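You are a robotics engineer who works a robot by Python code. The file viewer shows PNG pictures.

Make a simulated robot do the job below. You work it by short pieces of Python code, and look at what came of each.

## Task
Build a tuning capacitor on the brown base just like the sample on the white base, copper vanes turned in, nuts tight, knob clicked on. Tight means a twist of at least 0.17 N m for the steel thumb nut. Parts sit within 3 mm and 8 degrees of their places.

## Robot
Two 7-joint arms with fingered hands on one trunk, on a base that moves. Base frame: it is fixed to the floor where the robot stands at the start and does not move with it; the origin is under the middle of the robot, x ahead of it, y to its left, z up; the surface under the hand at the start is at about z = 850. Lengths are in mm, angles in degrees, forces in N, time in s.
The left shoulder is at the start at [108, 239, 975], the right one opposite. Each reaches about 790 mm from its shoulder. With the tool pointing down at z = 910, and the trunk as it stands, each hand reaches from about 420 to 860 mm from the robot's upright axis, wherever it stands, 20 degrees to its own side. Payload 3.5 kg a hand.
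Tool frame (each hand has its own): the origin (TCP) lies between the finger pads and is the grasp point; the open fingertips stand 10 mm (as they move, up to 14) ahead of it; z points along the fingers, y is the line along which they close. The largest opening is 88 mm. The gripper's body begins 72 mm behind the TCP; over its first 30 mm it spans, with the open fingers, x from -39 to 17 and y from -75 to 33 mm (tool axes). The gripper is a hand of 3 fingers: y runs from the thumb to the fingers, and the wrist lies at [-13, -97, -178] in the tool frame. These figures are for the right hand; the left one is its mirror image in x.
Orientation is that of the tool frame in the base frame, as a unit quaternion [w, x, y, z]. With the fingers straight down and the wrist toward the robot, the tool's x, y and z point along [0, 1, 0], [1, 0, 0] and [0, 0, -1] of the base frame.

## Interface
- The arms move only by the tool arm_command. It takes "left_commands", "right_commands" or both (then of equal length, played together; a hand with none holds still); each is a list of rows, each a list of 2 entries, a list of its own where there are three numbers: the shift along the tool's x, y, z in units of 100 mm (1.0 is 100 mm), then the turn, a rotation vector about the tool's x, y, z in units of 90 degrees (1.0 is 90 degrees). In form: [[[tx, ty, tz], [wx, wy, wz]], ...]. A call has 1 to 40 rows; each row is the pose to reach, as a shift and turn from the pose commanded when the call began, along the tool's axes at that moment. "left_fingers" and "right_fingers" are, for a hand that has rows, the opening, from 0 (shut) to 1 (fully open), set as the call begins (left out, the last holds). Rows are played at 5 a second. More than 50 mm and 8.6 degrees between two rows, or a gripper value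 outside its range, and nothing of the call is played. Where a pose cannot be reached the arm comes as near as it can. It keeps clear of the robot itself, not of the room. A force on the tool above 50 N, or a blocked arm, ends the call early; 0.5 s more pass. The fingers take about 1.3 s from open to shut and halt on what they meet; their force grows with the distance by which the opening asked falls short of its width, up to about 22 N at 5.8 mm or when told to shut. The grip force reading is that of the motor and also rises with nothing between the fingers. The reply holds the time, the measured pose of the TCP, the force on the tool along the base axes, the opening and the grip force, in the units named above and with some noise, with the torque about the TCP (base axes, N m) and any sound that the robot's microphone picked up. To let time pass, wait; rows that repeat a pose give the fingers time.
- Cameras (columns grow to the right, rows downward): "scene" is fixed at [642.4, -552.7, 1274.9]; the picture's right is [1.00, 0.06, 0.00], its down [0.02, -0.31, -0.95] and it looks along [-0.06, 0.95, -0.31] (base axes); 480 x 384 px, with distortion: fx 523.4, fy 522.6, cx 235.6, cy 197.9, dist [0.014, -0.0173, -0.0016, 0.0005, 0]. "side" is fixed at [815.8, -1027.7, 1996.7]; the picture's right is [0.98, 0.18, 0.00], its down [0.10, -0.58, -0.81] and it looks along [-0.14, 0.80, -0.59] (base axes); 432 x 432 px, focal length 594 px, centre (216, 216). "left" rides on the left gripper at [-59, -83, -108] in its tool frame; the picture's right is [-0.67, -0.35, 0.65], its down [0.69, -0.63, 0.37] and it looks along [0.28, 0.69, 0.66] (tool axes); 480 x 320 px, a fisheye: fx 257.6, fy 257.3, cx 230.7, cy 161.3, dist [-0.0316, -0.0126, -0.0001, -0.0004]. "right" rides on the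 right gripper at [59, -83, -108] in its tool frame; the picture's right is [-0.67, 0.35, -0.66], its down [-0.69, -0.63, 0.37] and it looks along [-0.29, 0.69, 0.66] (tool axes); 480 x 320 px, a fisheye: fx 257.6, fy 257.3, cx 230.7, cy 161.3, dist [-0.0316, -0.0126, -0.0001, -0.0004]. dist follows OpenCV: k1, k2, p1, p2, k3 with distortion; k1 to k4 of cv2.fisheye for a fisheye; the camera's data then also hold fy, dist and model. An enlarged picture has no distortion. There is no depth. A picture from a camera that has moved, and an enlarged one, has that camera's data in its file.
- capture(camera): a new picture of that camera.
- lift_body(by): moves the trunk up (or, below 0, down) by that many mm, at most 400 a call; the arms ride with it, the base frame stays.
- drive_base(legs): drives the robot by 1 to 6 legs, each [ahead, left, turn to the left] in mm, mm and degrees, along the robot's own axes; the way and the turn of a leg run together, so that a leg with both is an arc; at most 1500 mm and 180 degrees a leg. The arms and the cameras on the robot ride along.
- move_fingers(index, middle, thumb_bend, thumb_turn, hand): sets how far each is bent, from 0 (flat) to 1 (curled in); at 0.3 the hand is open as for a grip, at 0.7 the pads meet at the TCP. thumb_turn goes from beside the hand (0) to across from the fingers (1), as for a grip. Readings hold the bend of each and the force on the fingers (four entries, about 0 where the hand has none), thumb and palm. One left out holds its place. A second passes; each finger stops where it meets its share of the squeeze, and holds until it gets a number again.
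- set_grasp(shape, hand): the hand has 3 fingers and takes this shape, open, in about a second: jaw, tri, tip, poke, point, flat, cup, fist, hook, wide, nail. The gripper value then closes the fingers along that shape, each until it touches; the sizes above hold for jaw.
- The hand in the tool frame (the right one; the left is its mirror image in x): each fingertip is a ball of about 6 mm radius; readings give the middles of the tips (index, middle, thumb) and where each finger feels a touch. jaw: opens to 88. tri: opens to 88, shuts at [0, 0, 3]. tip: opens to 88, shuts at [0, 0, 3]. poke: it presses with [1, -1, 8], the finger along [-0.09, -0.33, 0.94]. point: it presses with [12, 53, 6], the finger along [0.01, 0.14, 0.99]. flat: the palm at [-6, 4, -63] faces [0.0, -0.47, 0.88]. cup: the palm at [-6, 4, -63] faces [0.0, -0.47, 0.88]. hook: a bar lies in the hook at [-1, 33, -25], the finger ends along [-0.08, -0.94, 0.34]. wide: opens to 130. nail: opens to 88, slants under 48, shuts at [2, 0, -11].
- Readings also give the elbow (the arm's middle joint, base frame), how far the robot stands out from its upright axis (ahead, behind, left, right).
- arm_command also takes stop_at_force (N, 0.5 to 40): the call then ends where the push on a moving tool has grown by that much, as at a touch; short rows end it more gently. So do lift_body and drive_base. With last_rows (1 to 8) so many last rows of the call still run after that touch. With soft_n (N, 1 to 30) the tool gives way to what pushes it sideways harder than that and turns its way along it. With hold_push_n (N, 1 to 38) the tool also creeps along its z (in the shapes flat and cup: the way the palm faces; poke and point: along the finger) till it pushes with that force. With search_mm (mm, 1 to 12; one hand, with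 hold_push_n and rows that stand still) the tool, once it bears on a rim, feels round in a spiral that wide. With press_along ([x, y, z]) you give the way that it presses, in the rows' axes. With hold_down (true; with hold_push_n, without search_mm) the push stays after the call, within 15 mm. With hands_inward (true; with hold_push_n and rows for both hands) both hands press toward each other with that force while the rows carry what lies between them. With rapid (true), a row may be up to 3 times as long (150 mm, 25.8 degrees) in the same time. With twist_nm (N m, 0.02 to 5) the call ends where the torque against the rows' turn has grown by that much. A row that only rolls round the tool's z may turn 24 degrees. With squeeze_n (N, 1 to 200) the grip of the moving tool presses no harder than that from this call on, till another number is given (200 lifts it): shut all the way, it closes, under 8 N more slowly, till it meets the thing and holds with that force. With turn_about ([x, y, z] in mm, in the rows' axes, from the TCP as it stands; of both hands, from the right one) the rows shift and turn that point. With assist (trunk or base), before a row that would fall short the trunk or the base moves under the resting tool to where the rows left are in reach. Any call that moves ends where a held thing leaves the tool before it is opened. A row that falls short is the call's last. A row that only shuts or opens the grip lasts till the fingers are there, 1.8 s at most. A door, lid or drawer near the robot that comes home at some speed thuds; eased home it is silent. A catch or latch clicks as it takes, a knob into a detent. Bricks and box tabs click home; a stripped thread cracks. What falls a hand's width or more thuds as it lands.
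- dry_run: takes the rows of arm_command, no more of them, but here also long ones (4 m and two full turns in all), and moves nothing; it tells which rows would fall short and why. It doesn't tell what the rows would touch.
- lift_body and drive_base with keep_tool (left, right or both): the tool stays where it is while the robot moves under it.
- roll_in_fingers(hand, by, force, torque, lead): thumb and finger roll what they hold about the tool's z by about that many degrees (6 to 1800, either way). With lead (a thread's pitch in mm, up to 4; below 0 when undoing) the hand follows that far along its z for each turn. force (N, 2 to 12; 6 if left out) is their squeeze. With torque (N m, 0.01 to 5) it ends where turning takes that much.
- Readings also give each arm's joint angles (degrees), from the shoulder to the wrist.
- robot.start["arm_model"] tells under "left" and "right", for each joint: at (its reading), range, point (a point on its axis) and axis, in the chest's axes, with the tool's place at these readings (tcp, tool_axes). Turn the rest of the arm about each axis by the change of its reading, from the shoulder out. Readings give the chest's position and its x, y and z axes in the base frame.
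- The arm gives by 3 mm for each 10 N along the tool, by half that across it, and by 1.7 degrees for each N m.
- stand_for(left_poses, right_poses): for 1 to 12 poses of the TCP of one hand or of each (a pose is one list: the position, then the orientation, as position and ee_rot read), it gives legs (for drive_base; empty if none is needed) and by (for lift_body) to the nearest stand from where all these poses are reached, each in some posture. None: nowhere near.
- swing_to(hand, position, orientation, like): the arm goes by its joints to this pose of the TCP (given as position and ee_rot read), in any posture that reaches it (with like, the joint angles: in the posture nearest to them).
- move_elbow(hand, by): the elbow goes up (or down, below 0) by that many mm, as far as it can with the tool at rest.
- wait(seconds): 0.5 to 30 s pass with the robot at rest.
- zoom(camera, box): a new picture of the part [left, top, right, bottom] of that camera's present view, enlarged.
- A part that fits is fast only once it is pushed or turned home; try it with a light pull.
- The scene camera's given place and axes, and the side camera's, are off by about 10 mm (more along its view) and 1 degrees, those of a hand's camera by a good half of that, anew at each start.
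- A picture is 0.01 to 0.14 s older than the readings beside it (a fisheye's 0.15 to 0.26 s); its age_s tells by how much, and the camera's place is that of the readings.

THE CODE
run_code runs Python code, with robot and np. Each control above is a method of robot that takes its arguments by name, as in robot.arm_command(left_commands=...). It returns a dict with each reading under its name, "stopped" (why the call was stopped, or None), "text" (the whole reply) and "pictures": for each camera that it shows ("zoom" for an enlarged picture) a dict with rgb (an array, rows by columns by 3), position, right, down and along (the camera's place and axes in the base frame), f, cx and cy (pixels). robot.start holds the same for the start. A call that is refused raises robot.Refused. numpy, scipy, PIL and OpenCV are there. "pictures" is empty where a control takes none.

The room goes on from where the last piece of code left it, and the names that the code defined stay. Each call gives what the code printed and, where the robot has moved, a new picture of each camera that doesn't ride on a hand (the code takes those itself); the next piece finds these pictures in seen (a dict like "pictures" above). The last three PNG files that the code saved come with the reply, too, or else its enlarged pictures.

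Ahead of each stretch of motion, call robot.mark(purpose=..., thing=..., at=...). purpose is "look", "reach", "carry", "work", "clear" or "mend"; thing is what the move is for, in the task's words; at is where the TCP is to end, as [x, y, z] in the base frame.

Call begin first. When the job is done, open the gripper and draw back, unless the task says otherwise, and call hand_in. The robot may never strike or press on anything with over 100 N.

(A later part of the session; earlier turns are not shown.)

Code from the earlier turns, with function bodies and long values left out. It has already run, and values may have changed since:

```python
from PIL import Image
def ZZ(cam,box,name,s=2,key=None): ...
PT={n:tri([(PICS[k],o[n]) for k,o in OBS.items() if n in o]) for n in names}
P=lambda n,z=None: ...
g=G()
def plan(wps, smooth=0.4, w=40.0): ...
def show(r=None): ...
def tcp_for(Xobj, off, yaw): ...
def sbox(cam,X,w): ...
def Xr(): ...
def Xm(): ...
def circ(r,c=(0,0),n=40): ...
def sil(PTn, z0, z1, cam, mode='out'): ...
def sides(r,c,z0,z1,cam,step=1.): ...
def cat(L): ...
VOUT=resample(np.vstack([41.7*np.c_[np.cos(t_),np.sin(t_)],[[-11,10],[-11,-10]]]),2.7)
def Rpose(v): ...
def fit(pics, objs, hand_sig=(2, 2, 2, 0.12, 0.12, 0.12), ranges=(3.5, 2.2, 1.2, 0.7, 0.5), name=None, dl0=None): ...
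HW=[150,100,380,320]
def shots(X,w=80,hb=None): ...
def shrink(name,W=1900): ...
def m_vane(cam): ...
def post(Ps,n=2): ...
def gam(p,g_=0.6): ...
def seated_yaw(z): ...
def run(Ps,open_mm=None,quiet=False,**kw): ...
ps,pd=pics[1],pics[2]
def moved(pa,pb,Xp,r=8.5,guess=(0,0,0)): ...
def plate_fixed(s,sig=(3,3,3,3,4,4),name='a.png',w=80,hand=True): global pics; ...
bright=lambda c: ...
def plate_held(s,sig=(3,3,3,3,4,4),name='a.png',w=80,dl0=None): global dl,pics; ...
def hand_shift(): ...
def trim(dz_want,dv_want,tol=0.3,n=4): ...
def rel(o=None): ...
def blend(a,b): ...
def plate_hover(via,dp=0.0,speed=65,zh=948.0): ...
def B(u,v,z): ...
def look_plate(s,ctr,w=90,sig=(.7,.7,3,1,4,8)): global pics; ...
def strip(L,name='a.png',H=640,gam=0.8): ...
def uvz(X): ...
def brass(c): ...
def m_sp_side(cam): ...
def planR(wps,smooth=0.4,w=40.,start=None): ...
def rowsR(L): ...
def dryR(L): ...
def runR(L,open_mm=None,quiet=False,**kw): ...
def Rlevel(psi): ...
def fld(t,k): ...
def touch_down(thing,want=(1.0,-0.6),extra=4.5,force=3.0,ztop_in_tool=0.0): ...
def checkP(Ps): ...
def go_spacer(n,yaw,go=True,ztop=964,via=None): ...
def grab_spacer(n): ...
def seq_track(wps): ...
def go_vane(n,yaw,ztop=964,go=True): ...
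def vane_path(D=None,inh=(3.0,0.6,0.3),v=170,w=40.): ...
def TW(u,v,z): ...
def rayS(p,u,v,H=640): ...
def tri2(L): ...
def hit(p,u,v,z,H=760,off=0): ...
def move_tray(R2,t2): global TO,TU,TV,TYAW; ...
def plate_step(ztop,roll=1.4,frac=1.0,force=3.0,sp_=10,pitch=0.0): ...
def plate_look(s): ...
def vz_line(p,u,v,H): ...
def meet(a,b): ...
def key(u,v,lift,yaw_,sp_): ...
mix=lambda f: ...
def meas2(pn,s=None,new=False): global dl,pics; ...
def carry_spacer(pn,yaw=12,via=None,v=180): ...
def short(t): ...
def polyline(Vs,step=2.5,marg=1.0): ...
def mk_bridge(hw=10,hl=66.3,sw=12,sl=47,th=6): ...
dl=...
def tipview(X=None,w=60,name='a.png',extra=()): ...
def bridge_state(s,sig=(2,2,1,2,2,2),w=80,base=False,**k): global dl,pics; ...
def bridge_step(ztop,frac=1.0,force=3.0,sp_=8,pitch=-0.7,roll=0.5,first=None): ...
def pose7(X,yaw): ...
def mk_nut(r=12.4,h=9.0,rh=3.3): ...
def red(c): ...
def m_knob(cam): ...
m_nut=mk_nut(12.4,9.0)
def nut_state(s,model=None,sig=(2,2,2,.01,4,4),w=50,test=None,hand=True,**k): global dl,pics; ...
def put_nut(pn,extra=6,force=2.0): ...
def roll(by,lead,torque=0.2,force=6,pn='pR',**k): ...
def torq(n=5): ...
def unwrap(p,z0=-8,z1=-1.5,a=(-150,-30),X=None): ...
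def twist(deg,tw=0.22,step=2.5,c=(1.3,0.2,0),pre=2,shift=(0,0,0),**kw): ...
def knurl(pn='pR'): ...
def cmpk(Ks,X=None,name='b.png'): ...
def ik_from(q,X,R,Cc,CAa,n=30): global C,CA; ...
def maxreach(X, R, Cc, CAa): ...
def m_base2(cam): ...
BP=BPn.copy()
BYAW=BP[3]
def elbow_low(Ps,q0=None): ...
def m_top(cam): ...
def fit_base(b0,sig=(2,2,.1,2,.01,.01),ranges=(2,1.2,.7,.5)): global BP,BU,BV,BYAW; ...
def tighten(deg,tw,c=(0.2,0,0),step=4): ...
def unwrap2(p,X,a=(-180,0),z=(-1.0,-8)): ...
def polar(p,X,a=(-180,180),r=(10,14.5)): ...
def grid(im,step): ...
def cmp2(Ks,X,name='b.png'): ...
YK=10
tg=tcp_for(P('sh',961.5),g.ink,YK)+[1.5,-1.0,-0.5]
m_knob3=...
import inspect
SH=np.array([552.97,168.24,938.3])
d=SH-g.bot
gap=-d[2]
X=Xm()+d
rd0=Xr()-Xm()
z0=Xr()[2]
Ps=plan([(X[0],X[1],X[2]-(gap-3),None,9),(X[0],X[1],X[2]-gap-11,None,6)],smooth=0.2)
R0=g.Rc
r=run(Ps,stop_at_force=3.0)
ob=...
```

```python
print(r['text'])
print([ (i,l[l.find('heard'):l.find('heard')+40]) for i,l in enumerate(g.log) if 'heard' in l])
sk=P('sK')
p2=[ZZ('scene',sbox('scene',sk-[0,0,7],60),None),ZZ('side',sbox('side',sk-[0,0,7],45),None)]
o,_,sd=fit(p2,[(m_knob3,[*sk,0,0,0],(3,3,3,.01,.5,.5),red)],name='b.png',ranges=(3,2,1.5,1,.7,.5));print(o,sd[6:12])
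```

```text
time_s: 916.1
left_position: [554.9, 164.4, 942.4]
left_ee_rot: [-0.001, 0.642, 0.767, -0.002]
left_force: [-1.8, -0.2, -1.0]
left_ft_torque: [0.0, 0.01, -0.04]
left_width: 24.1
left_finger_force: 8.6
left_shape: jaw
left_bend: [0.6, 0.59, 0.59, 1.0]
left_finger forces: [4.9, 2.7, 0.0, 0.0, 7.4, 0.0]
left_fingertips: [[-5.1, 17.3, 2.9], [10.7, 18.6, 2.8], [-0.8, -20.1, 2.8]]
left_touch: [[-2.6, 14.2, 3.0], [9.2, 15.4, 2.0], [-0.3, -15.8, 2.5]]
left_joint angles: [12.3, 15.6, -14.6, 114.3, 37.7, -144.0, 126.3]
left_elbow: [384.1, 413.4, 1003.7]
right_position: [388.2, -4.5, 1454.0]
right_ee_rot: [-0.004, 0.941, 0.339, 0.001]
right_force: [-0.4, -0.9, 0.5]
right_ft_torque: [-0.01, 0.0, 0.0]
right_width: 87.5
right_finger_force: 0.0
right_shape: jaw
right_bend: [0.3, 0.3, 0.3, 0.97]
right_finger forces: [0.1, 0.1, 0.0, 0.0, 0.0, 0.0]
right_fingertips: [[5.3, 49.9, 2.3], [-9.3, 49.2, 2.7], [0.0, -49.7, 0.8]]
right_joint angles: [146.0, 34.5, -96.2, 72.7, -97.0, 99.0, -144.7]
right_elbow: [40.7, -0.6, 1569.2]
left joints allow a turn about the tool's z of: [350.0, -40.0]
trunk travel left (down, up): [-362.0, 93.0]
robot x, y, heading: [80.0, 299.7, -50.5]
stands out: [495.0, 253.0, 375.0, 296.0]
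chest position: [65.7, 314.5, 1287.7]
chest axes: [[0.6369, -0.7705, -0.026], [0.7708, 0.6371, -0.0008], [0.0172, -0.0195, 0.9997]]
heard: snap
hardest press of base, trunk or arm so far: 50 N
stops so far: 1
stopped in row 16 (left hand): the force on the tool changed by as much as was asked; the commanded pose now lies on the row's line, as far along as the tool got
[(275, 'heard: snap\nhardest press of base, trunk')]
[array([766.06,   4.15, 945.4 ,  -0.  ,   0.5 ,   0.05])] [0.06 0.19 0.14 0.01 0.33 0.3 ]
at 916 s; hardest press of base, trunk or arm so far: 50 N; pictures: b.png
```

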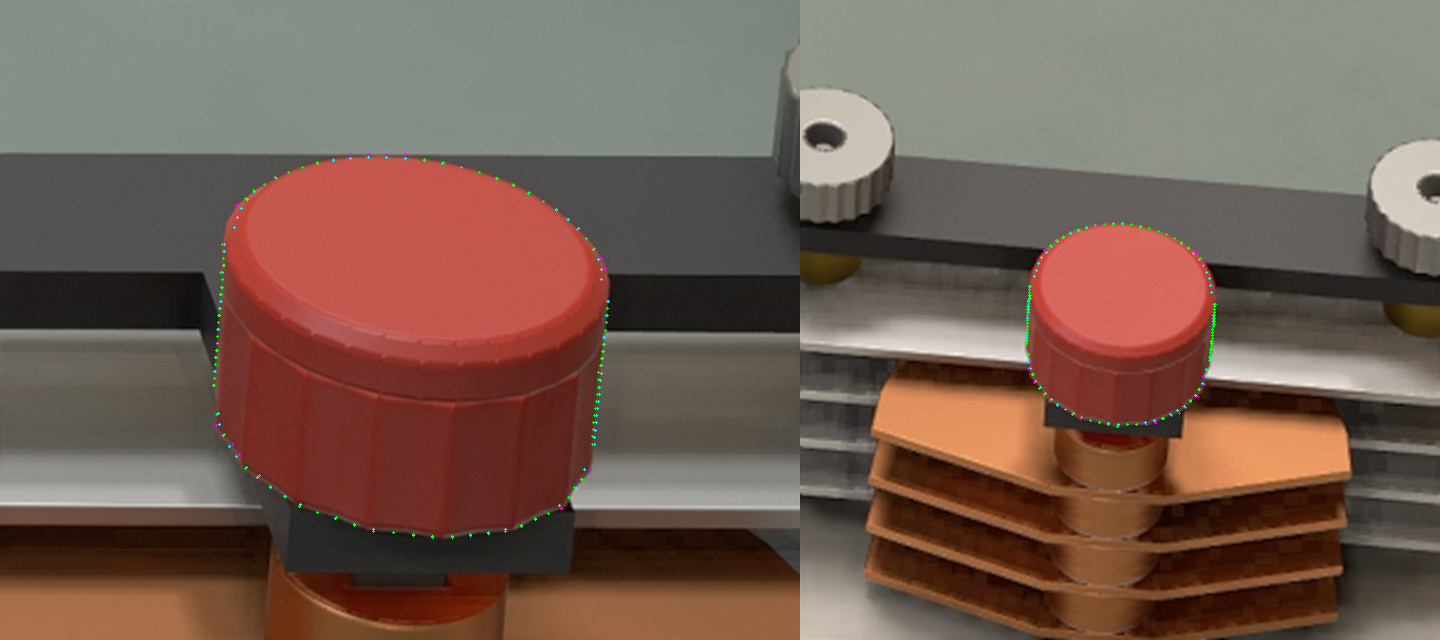

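```python
X=Xm();rd0=Xr()-Xm();z0=Xr()[2]
robot.mark(purpose='work',thing='knob',at=[X[0],X[1],X[2]-3])
Ps=plan([(X[0],X[1],X[2]-6,None,4)],smooth=0.2);R0=g.Rc
r=run(Ps,stop_at_force=7.0);g.Rc=R0
if r['stopped']: g.Xc=Xr()-rd0
print(r.get('heard'),r['left_force'])
ob=nut_state([*SH[:2],945.,0,0,0],model=m_knob3,test=red,w=60,sig=(3,3,3,.01,5,5),ranges=(3,2,1.5,1,.7,.5))
g.bot=ob[:3]+Rpose(ob)@[0,0,-18];print('shaft-bottom',SH-g.bot)
```

```text
t 918.1 X [554.7, 162.2, 940.3] yaw 10.14 tilt [-0.1   0.23] F [0.3, 0.8, 1.8] w 26.0 gf 10.3 stop stopped in row 7 (left hand): the force on the tool changed by as much as was asked; the commanded pose now lies on the row's line, as far along as the tool got
   tips [[-3.8, 17.6, 3.8], [9.7, 19.9, 2.8], [-0.7, -18.7, 1.5]] ff [5.3, 3.6, 0.0, 0.0, 8.2, 0.1] q [  12.   16.  -15.  114.   37. -144.  126.] el v,z 321 1004 {'left_touch': [[-2.9, 13.1, 3.0], [8.1, 15.3, 2.8], [1.4, -14.3, 2.1]], "left joints allow a turn about the tool's z of": [340.0, -40.0], 'hardest press of base, trunk or arm so far': '50 N', 'stops so far': 1, 'stopped in row 7 (left hand)': "the force on the tool changed by as much as was asked; the commanded pose now lies on the row's line, as far along as the tool got"}
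   cmd [554.7 162.2 940.3] reading-cmd [ 0.91 -0.8   6.7 ]
None [0.3, 0.8, 1.8]
thing [553.16 167.64 945.9   -0.     0.65  -0.23] sd [0.08 0.25 0.15 0.01 0.33 0.4 ] hand [0.95 3.54 3.34] reading [1.11 1.4  2.8 ] [('left', 0, 46, 52), ('scene', 0, 73, 85), ('side', 0, 60, 79)]
  in tool (reading) [ 5.62 -0.58 -5.6 ] (hand cam) [ 3.48 -0.79 -5.07]
shaft-bottom [-0.26  0.4  10.4 ]
at 918 s; hardest press of base, trunk or arm so far: 50 N; pictures: scene, side, a.png
```

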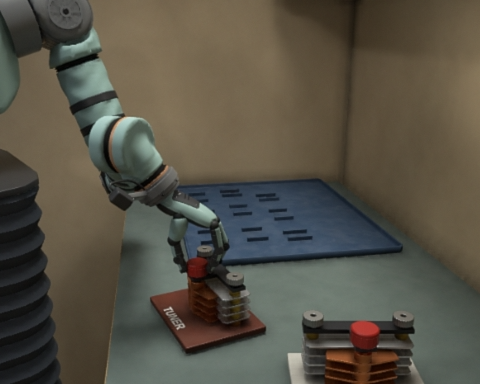

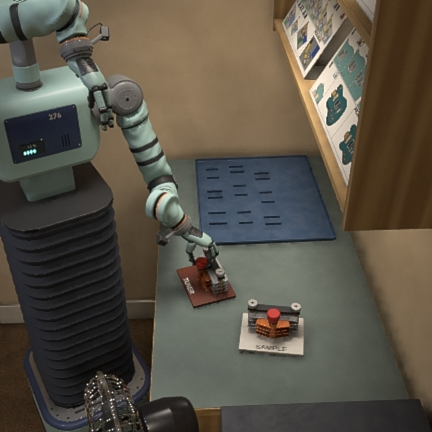

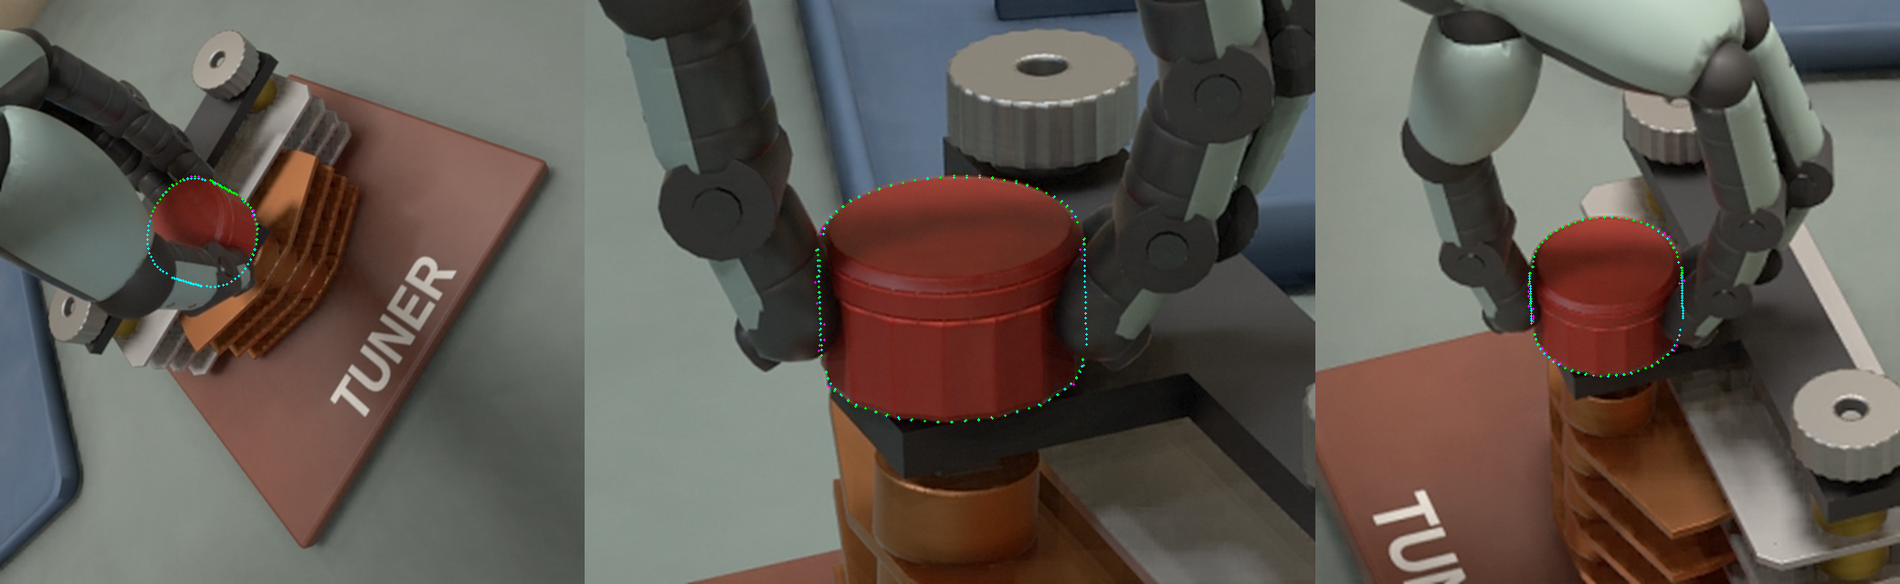

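```python
def nutfit(s,nm):
    p2=[ZZ('scene',sbox('scene',np.array(s)-[0,0,5],50),None),ZZ('side',sbox('side',np.array(s)-[0,0,5],40),None)]
    o,_,sd=fit(p2,[(m_nut,[*s,0,0,0],(2,2,2,.01,.3,.3),None)],name=nm,ranges=(2,1.5,1,.7,.5));print(o[0],sd[6:9],g.fitinfo);return o[0]
a=nutfit(P('snL'),'a.png');b=nutfit(P('snR'),'b.png');c=nutfit(P('pR',939.2),'c.png')
```

```text
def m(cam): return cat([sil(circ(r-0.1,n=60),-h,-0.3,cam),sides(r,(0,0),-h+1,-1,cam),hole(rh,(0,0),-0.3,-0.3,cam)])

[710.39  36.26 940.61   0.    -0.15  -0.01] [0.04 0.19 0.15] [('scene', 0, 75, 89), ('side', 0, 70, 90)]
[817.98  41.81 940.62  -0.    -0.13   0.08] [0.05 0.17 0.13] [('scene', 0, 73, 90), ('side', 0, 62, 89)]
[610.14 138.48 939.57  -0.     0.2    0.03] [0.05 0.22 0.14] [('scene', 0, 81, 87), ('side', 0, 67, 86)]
at 918 s; hardest press of base, trunk or arm so far: 50 N; pictures: a.png, b.png, c.png
```

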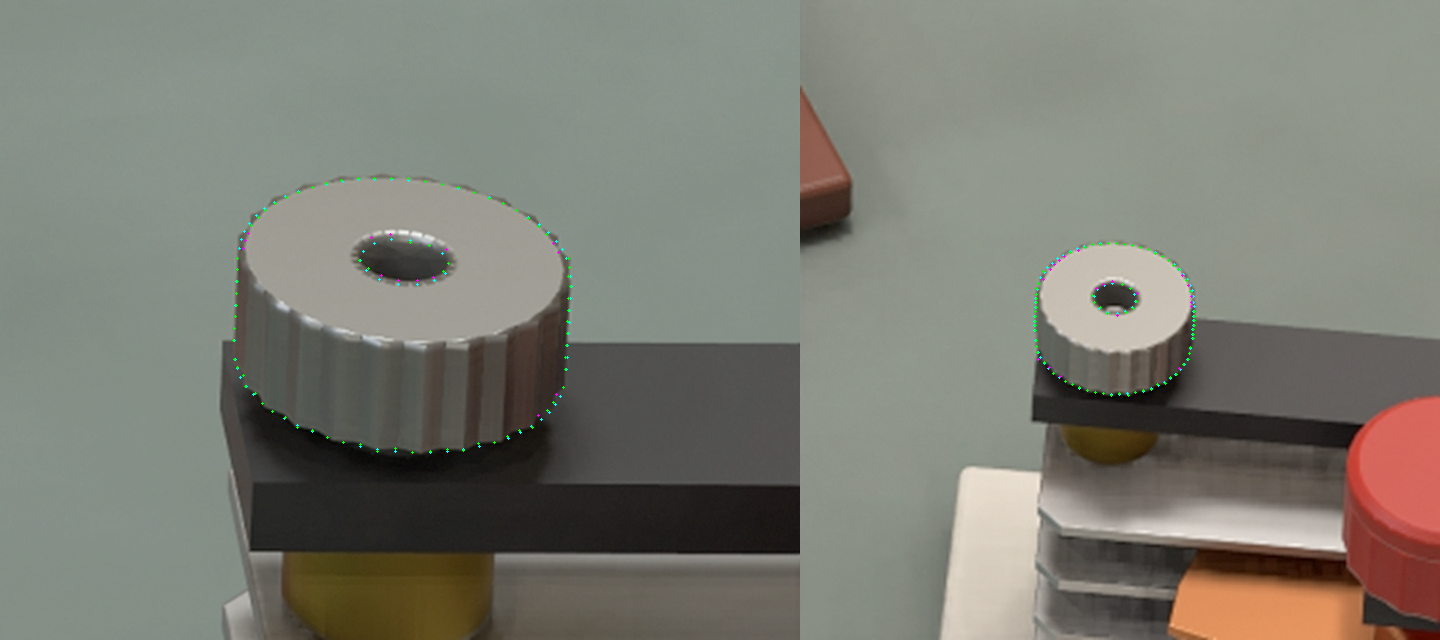

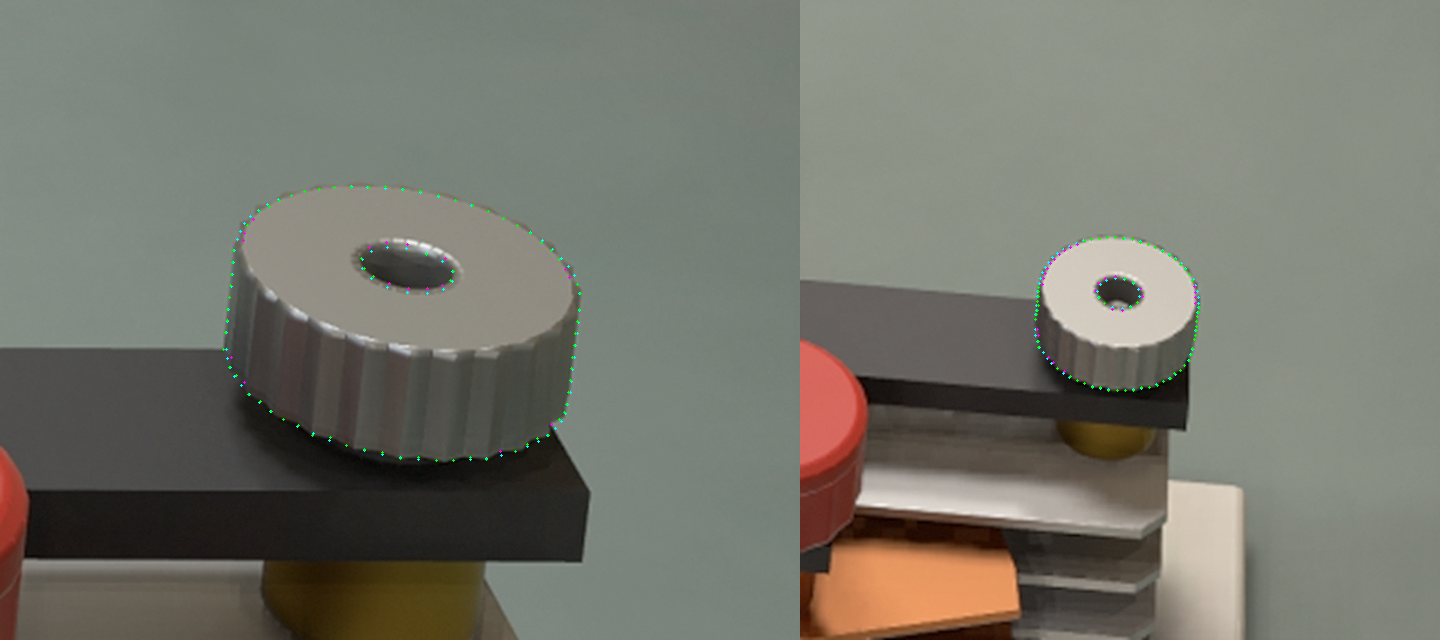

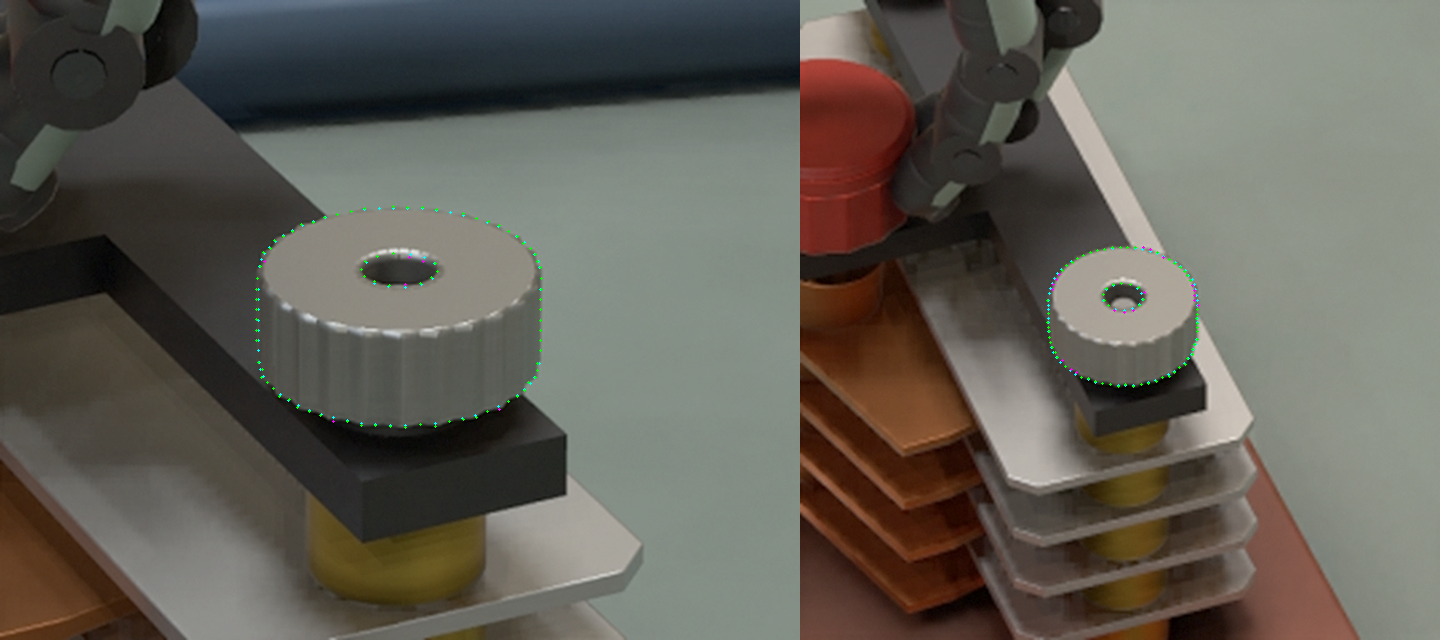

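```python
g.Xc=Xr()-np.array([1.0,0.6,2.2])
X=Xm();rd0=Xr()-Xm();z0=Xr()[2]
robot.mark(purpose='work',thing='knob',at=[X[0],X[1],X[2]-3])
# keep the sideways aim where the arm was last commanded: rows are pure shifts along the tool's z
rows=[[[0,0,0.0],[0,0,0]]]*2+[[[0,0,0.009*k],[0,0,0]] for k in range(1,11)]
r=robot.arm_command(left_commands=rows,left_fingers=12/88,squeeze_n=15,stop_at_force=15.0);g.r=r;g.log.append(r['text']);g.Xc=Xr()-rd0;show()
print(r.get('heard'),r['left_force'])
ob=nut_state([*SH[:2],945.,0,0,0],model=m_knob3,test=red,w=60,sig=(3,3,3,.01,5,5),ranges=(3,2,1.5,1,.7,.5))
g.bot=ob[:3]+Rpose(ob)@[0,0,-18];print('shaft-bottom',SH-g.bot)
```

```text
t 921.0 X [554.3, 163.6, 938.5] yaw 10.30 tilt [-0.12 -0.5 ] F [0.5, 0.5, 5.8] w 24.3 gf 14.7 stop stopped in row 12 (left hand): the force on the tool changed by as much as was asked; the commanded pose now lies on the row's line, as far along as the tool got
   tips [[-5.9, 16.5, 3.3], [10.0, 18.3, 2.5], [0.0, -17.5, 1.8]] ff [8.6, 5.8, 0.0, 0.0, 13.7, 0.0] q [  12.   16.  -15.  114.   36. -143.  126.] el v,z 321 1004 {'left_touch': [[-4.8, 13.7, 3.4], [9.2, 15.2, 2.9], [1.5, -15.7, 2.6]], "left joints allow a turn about the tool's z of": [340.0, -40.0], 'hardest press of base, trunk or arm so far': '50 N', 'stops so far': 1, 'stopped in row 12 (left hand)': "the force on the tool changed by as much as was asked; the commanded pose now lies on the row's line, as far along as the tool got"}
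None [0.5, 0.5, 5.8]
thing [553.17 167.74 945.85  -0.     0.75  -0.38] sd [0.08 0.24 0.15 0.01 0.33 0.45] hand [0.75 0.87 4.04] reading [1.  0.6 2.2] [('left', 0, 47, 52), ('scene', 0, 64, 77), ('side', 0, 65, 80)]
  in tool (reading) [ 4.27 -0.39 -7.35] (hand cam) [ 3.96 -0.2  -5.51]
shaft-bottom [-0.32  0.27 10.45]
at 921 s; hardest press of base, trunk or arm so far: 50 N; pictures: scene, side, a.png
```

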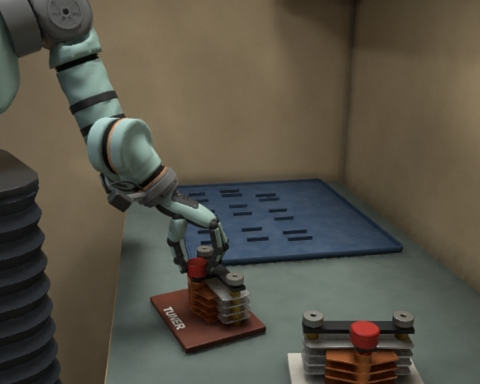

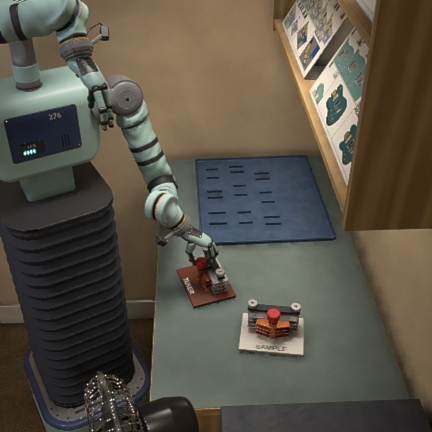

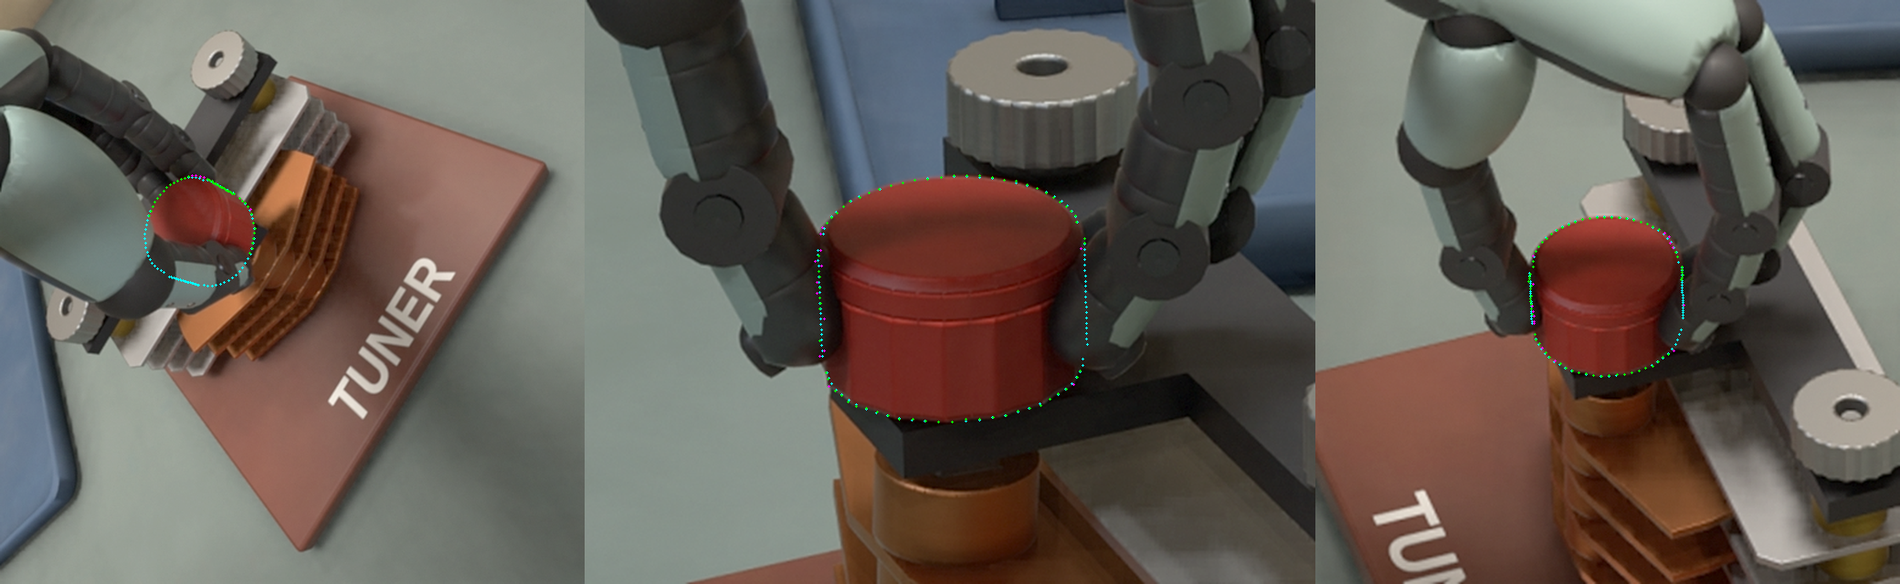

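```python
X=Xm();rd0=Xr()-Xm()
robot.mark(purpose='work',thing='knob',at=[X[0],X[1],X[2]+4])
rows=[[[0,0,-0.01*k],[0,0,0]] for k in range(1,7)]+[[[0,0,-0.06],[0,0,0]]]*2
r=robot.arm_command(left_commands=rows,stop_at_force=11.0);g.r=r;g.log.append(r['text']);g.Xc=Xr()-rd0;show()
print(r.get('heard'),r['left_force'],[l for l in r['text'].split('\n') if 'mean' in l])
ob=nut_state([*SH[:2],945.8,0,0,0],model=m_knob3,test=red,w=60,sig=(3,3,3,.01,5,5),ranges=(3,2,1.5,1,.7,.5))
g.bot=ob[:3]+Rpose(ob)@[0,0,-18];print('shaft-bottom',SH-g.bot)
```

```text
t 922.8 X [554.4, 163.4, 941.0] yaw 10.39 tilt [-0.22 -0.26] F [-0.6, -1.1, -8.3] w 23.3 gf 15.2 stop None
   tips [[-4.4, 17.0, 2.7], [8.6, 18.2, 2.6], [-0.1, -19.2, 2.1]] ff [8.3, 4.8, 0.0, 0.0, 13.6, 0.0] q [  12.   15.  -15.  114.   36. -144.  126.] el v,z 323 1007 {'left_mean force': [-0.76, -0.39, -6.74], 'left_touch': [[-4.0, 13.8, 3.0], [8.8, 14.7, 2.0], [0.2, -15.3, 2.3]], 'right_mean force': [-0.14, -0.07, -0.07], "left joints allow a turn about the tool's z of": [350.0, -40.0], 'hardest press of base, trunk or arm so far': '50 N', 'stops so far': 1}
None [-0.6, -1.1, -8.3] ['left_mean force: [-0.76, -0.39, -6.74]', 'right_mean force: [-0.14, -0.07, -0.07]']
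thing [553.2  167.69 945.9   -0.     0.58  -0.12] sd [0.09 0.25 0.15 0.01 0.33 0.44] hand [1.08 1.83 2.85] reading [1.  0.6 2.2] [('left', 0, 48, 54), ('scene', 0, 67, 77), ('side', 0, 55, 80)]
  in tool (reading) [ 4.44 -0.43 -4.9 ] (hand cam) [ 3.24 -0.72 -4.25]
shaft-bottom [-0.27  0.36 10.4 ]
at 923 s; hardest press of base, trunk or arm so far: 50 N; pictures: scene, side, a.png
```

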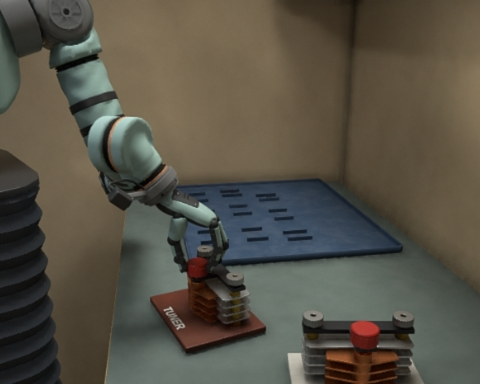

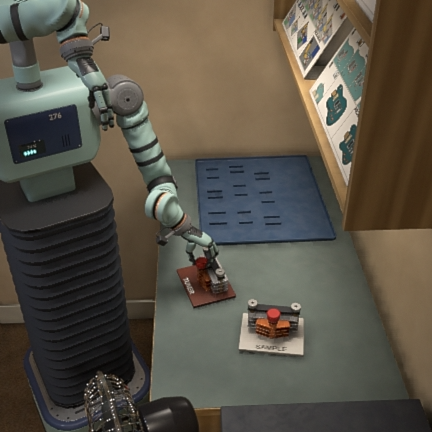

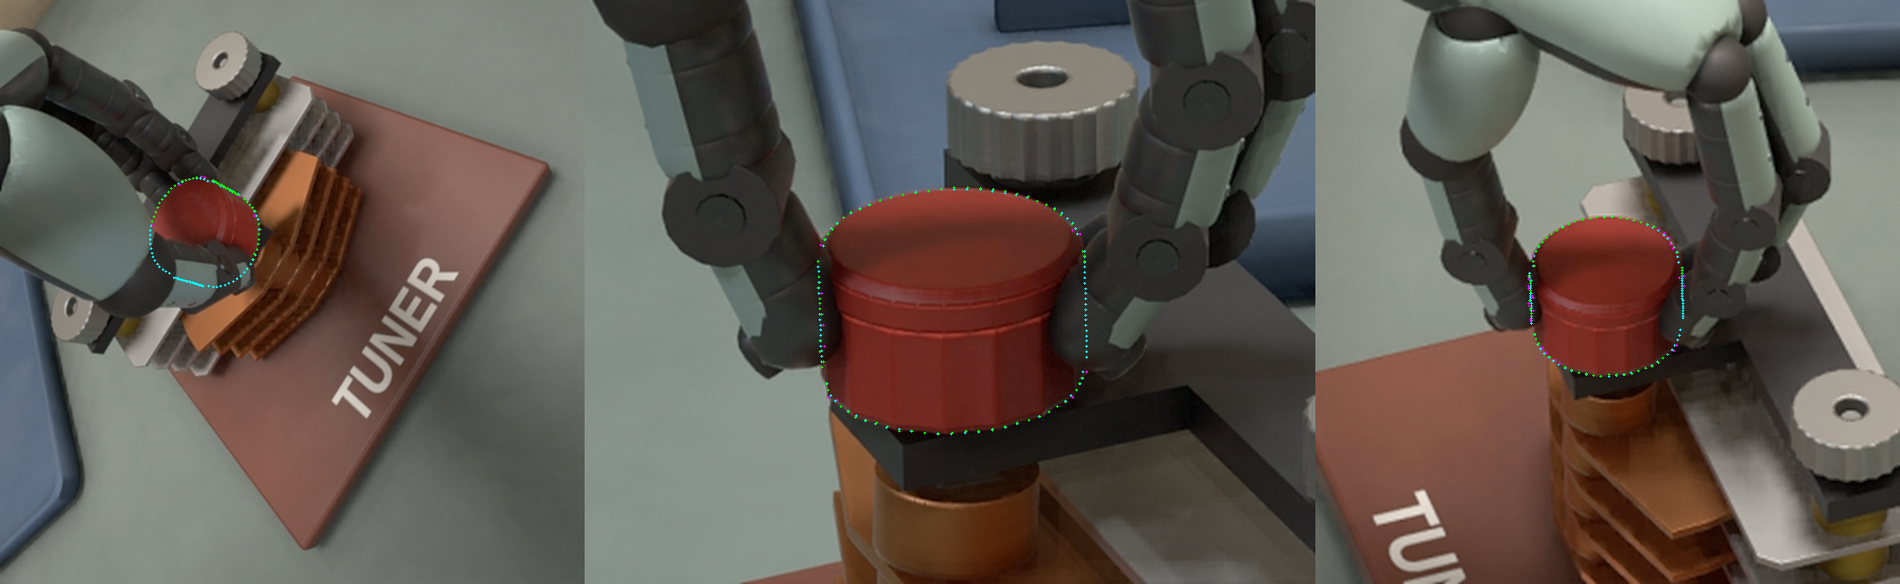

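```python
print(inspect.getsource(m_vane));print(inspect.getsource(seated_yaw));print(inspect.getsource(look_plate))
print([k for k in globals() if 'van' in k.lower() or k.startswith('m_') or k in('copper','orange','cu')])
pa=ZZ('scene',sbox('scene',np.array([575,175,895]),110),None);pb=ZZ('side',sbox('side',np.array([575,175,895]),80),None)
pc=ZZ('scene',sbox('scene',np.array([765,20,900]),130),None);pd=ZZ('side',sbox('side',np.array([765,20,895]),85),None)
def gam(p,h=640):
    im=Image.fromarray((255*(p['rgb']/255.)**0.75).astype(np.uint8));return np.array(im.resize((int(im.width*h/im.height),h),Image.LANCZOS))
Image.fromarray(np.hstack([gam(pa),gam(pb)])).save('a.png');Image.fromarray(np.hstack([gam(pc),gam(pd)])).save('b.png')
```

```text
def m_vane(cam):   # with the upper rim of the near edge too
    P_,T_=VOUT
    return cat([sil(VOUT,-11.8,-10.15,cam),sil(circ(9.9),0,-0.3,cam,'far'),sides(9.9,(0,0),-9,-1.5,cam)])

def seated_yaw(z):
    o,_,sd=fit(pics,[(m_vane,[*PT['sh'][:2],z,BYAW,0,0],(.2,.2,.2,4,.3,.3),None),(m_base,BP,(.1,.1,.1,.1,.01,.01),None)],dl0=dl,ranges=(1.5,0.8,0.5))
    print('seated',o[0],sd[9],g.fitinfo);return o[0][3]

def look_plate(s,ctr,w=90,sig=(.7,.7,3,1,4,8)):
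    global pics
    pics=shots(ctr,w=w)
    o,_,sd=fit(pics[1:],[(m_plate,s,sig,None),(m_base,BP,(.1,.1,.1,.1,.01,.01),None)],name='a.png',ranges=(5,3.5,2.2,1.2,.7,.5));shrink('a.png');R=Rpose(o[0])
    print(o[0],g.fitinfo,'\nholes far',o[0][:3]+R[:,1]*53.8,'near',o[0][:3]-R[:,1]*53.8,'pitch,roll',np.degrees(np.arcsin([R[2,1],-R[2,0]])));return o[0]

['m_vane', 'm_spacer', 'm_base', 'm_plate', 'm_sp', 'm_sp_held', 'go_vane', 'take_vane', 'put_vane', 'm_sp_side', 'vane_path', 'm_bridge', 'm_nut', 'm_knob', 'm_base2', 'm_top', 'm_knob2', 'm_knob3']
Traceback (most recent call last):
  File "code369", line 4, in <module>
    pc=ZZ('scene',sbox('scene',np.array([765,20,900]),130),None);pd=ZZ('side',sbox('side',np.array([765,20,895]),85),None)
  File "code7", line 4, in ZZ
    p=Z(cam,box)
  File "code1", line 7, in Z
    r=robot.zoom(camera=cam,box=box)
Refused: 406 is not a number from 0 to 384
at 923 s; hardest press of base, trunk or arm so far: 50 N; pictures: 1927_zoom.png, 1928_zoom.png
```

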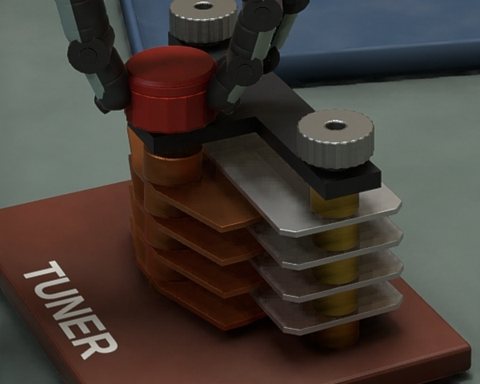

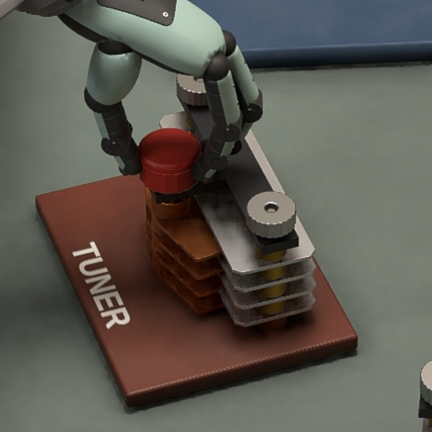

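```python
print(VOUT[0][::8].round(1))
def gam(p,h=640):
    im=Image.fromarray((255*(p['rgb']/255.)**0.75).astype(np.uint8));return np.array(im.resize((int(im.width*h/im.height),h),Image.LANCZOS))
pc=ZZ('scene',[285,284,445,384],None);pd=ZZ('side',sbox('side',np.array([765,20,895]),85),None)
Image.fromarray(np.hstack([gam(pc),gam(pd)])).save('b.png')
ph=ZZ('left',HW,None);Image.fromarray(gam(ph,800)).save('c.png')
```

```text
[[  1.4 -41.7]
 [ 22.  -35.4]
 [ 36.8 -19.6]
 [ 41.7   1.4]
 [ 35.4  22. ]
 [ 19.6  36.8]
 [ -0.5  40.4]
 [ -7.8  19.2]
 [-11.   -2.9]
 [ -6.  -24.5]]
at 923 s; hardest press of base, trunk or arm so far: 50 N; pictures: b.png, c.png
```

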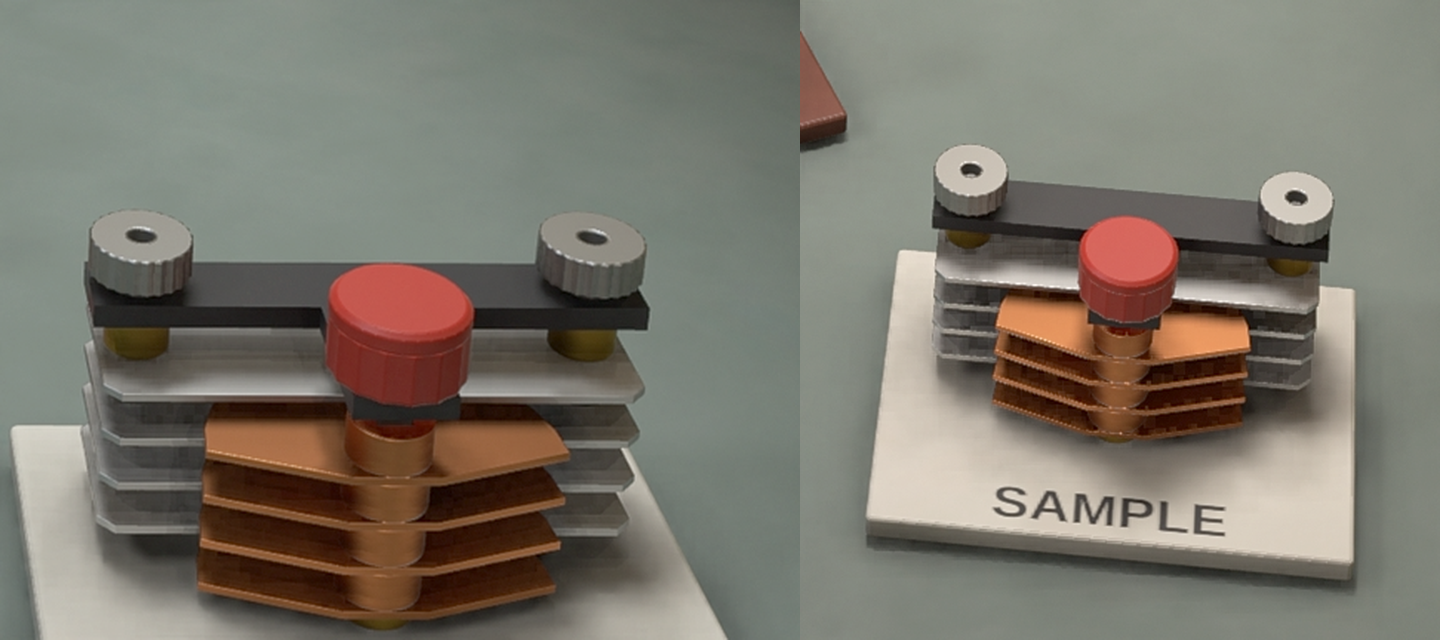

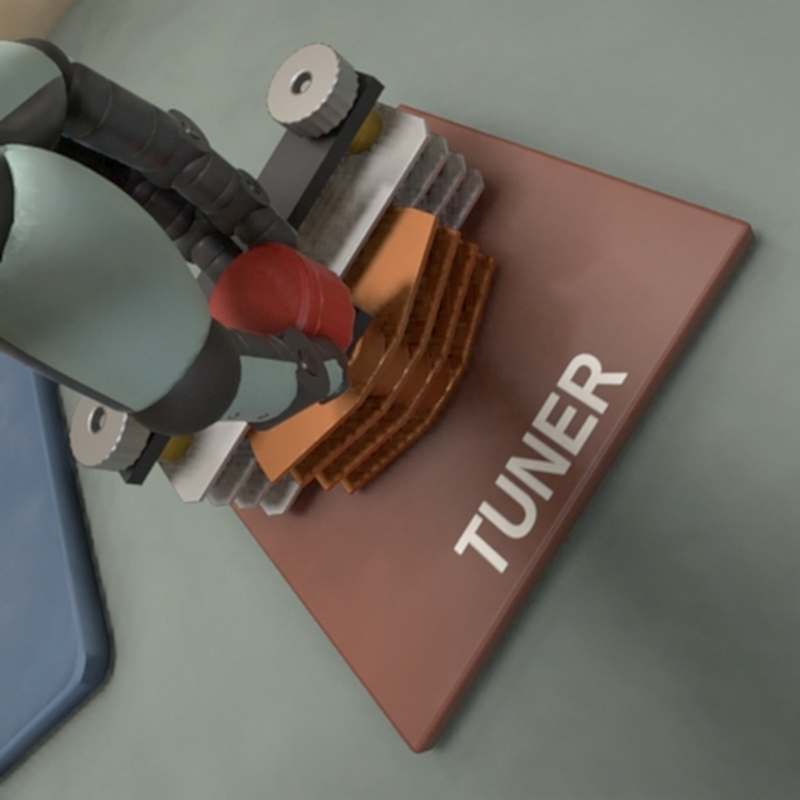

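```python
k=VOUT[0][:,0]<14
VE=(VOUT[0][k],)+tuple(a[k] for a in VOUT[1:])
def m_ve(cam): return cat([sil(VE,-11.8,-10.15,cam)])
cu=lambda c:(c[...,0]-c[...,2])/(c.sum(-1)+1e-6)>0.1
sn0=np.array([710.39,36.26,940.61]);sn1=np.array([817.98,41.81,940.62]);dv=sn0-sn1;SY=np.degrees(np.arctan2(dv[1],dv[0]))-90;print('sample yaw',SY)
best=[]
for z in (915,917,919):
    o,_,sd=fit([pc,pd],[(m_vane,[766.06,4.15,z-12*i,SY,0,0],(.3,.3,1.5,3,.2,.2),cu) for i in range(3)],name='b.png',ranges=(1.5,1,.7,.5))
    print(z,[v[[2,3]].round(1) for v in o],g.fitinfo)
fit_base(BP.copy())
```

```text
sample yaw -267.04703068116964
915 [array([ 915. , -267.7]), array([ 902.8, -267.1]), array([ 890.8, -267.1])] [('scene', 0, 62, 75), ('scene', 1, 63, 80), ('scene', 2, 64, 85), ('side', 0, 62, 71), ('side', 1, 61, 85), ('side', 2, 58, 80)]
917 [array([ 916.8, -266.7]), array([ 905.7, -267.2]), array([ 893.4, -266.9])] [('scene', 0, 48, 60), ('scene', 1, 49, 74), ('scene', 2, 55, 73), ('side', 0, 48, 60), ('side', 1, 56, 76), ('side', 2, 59, 88)]
919 [array([ 917.4, -267.5]), array([ 905.7, -267.1]), array([ 895. , -269.9])] [('scene', 0, 46, 60), ('scene', 1, 54, 78), ('scene', 2, 40, 66), ('side', 0, 47, 65), ('side', 1, 50, 78), ('side', 2, 67, 96)]
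base [583.26 185.47 936.32  29.83   0.     0.  ] [0.04 0.15 0.08 0.04] bridge [583.72 186.39 925.94  29.51  -0.17  -0.17] [('scene', 0, 151, 168), ('scene', 1, 94, 107), ('side', 0, 124, 148), ('side', 1, 94, 122)]
[556.49 232.14 936.3 ] [610.02 138.8  936.3 ] [552.96 168.1  938.3 ]
at 923 s; hardest press of base, trunk or arm so far: 50 N; pictures: b.png, a.png
```

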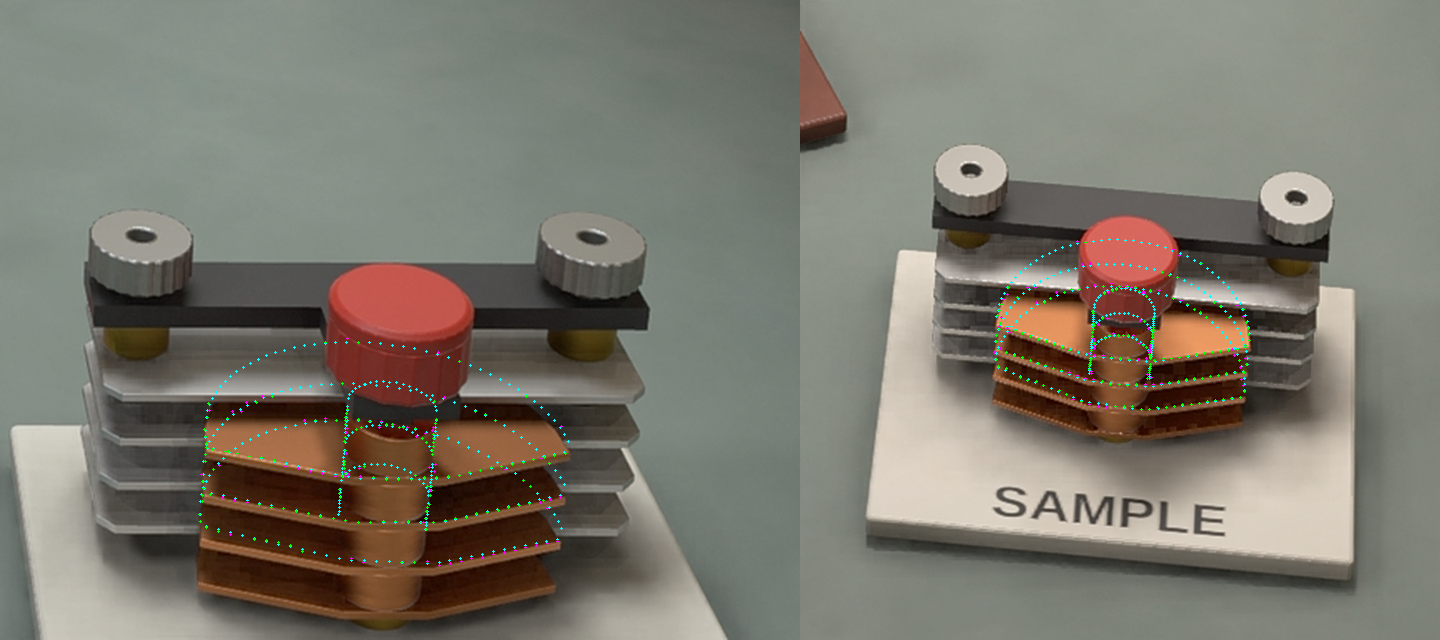

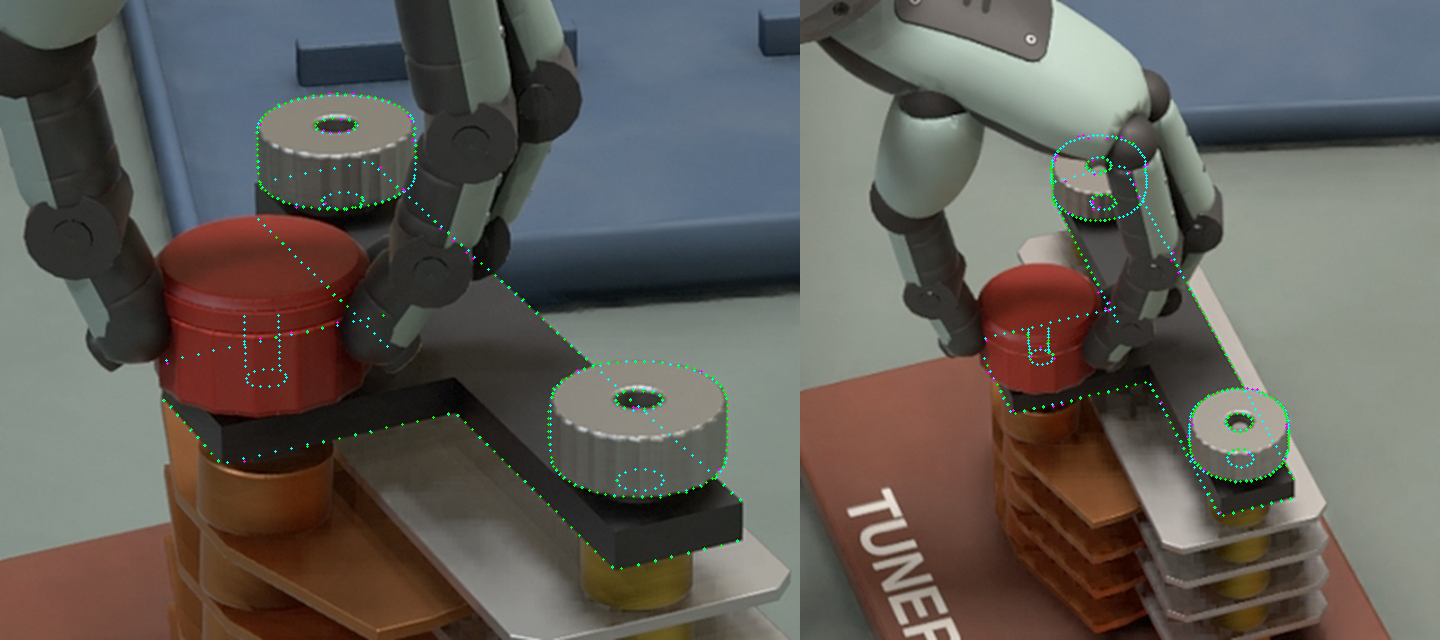

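```python
pics=shots(np.array([562,165,893]),w=80)
for y0 in (-4,0,4):
    o,dl_,sd=fit(pics,[(m_vane,[553.0,168.0,913.7-12*i,BYAW+y0,0,0],(.4,.4,.7,4,.2,.2),cu) for i in range(4)]+[(m_top,BP,(.1,.1,.1,.1,.01,.01),None)],name='a.png' if y0==0 else None,dl0=dl,hand_sig=(3,3,3,.15,.15,.15),ranges=(2,1.5,1,.7,.5))
    print(y0,[(round(v[2],1),round(v[3]-BYAW,1)) for v in o[:4]])
shrink('a.png')
```

```text
-4 [(np.float64(914.6), np.float64(-2.3)), (np.float64(902.3), np.float64(-6.0)), (np.float64(890.1), np.float64(-4.7)), (np.float64(877.5), np.float64(-2.5))]
0 [(np.float64(914.9), np.float64(0.3)), (np.float64(902.6), np.float64(0.1)), (np.float64(890.3), np.float64(0.6)), (np.float64(878.2), np.float64(0.5))]
4 [(np.float64(914.9), np.float64(3.3)), (np.float64(901.8), np.float64(2.9)), (np.float64(890.0), np.float64(2.3)), (np.float64(878.6), np.float64(1.4))]
at 923 s; hardest press of base, trunk or arm so far: 50 N; pictures: a.png
```

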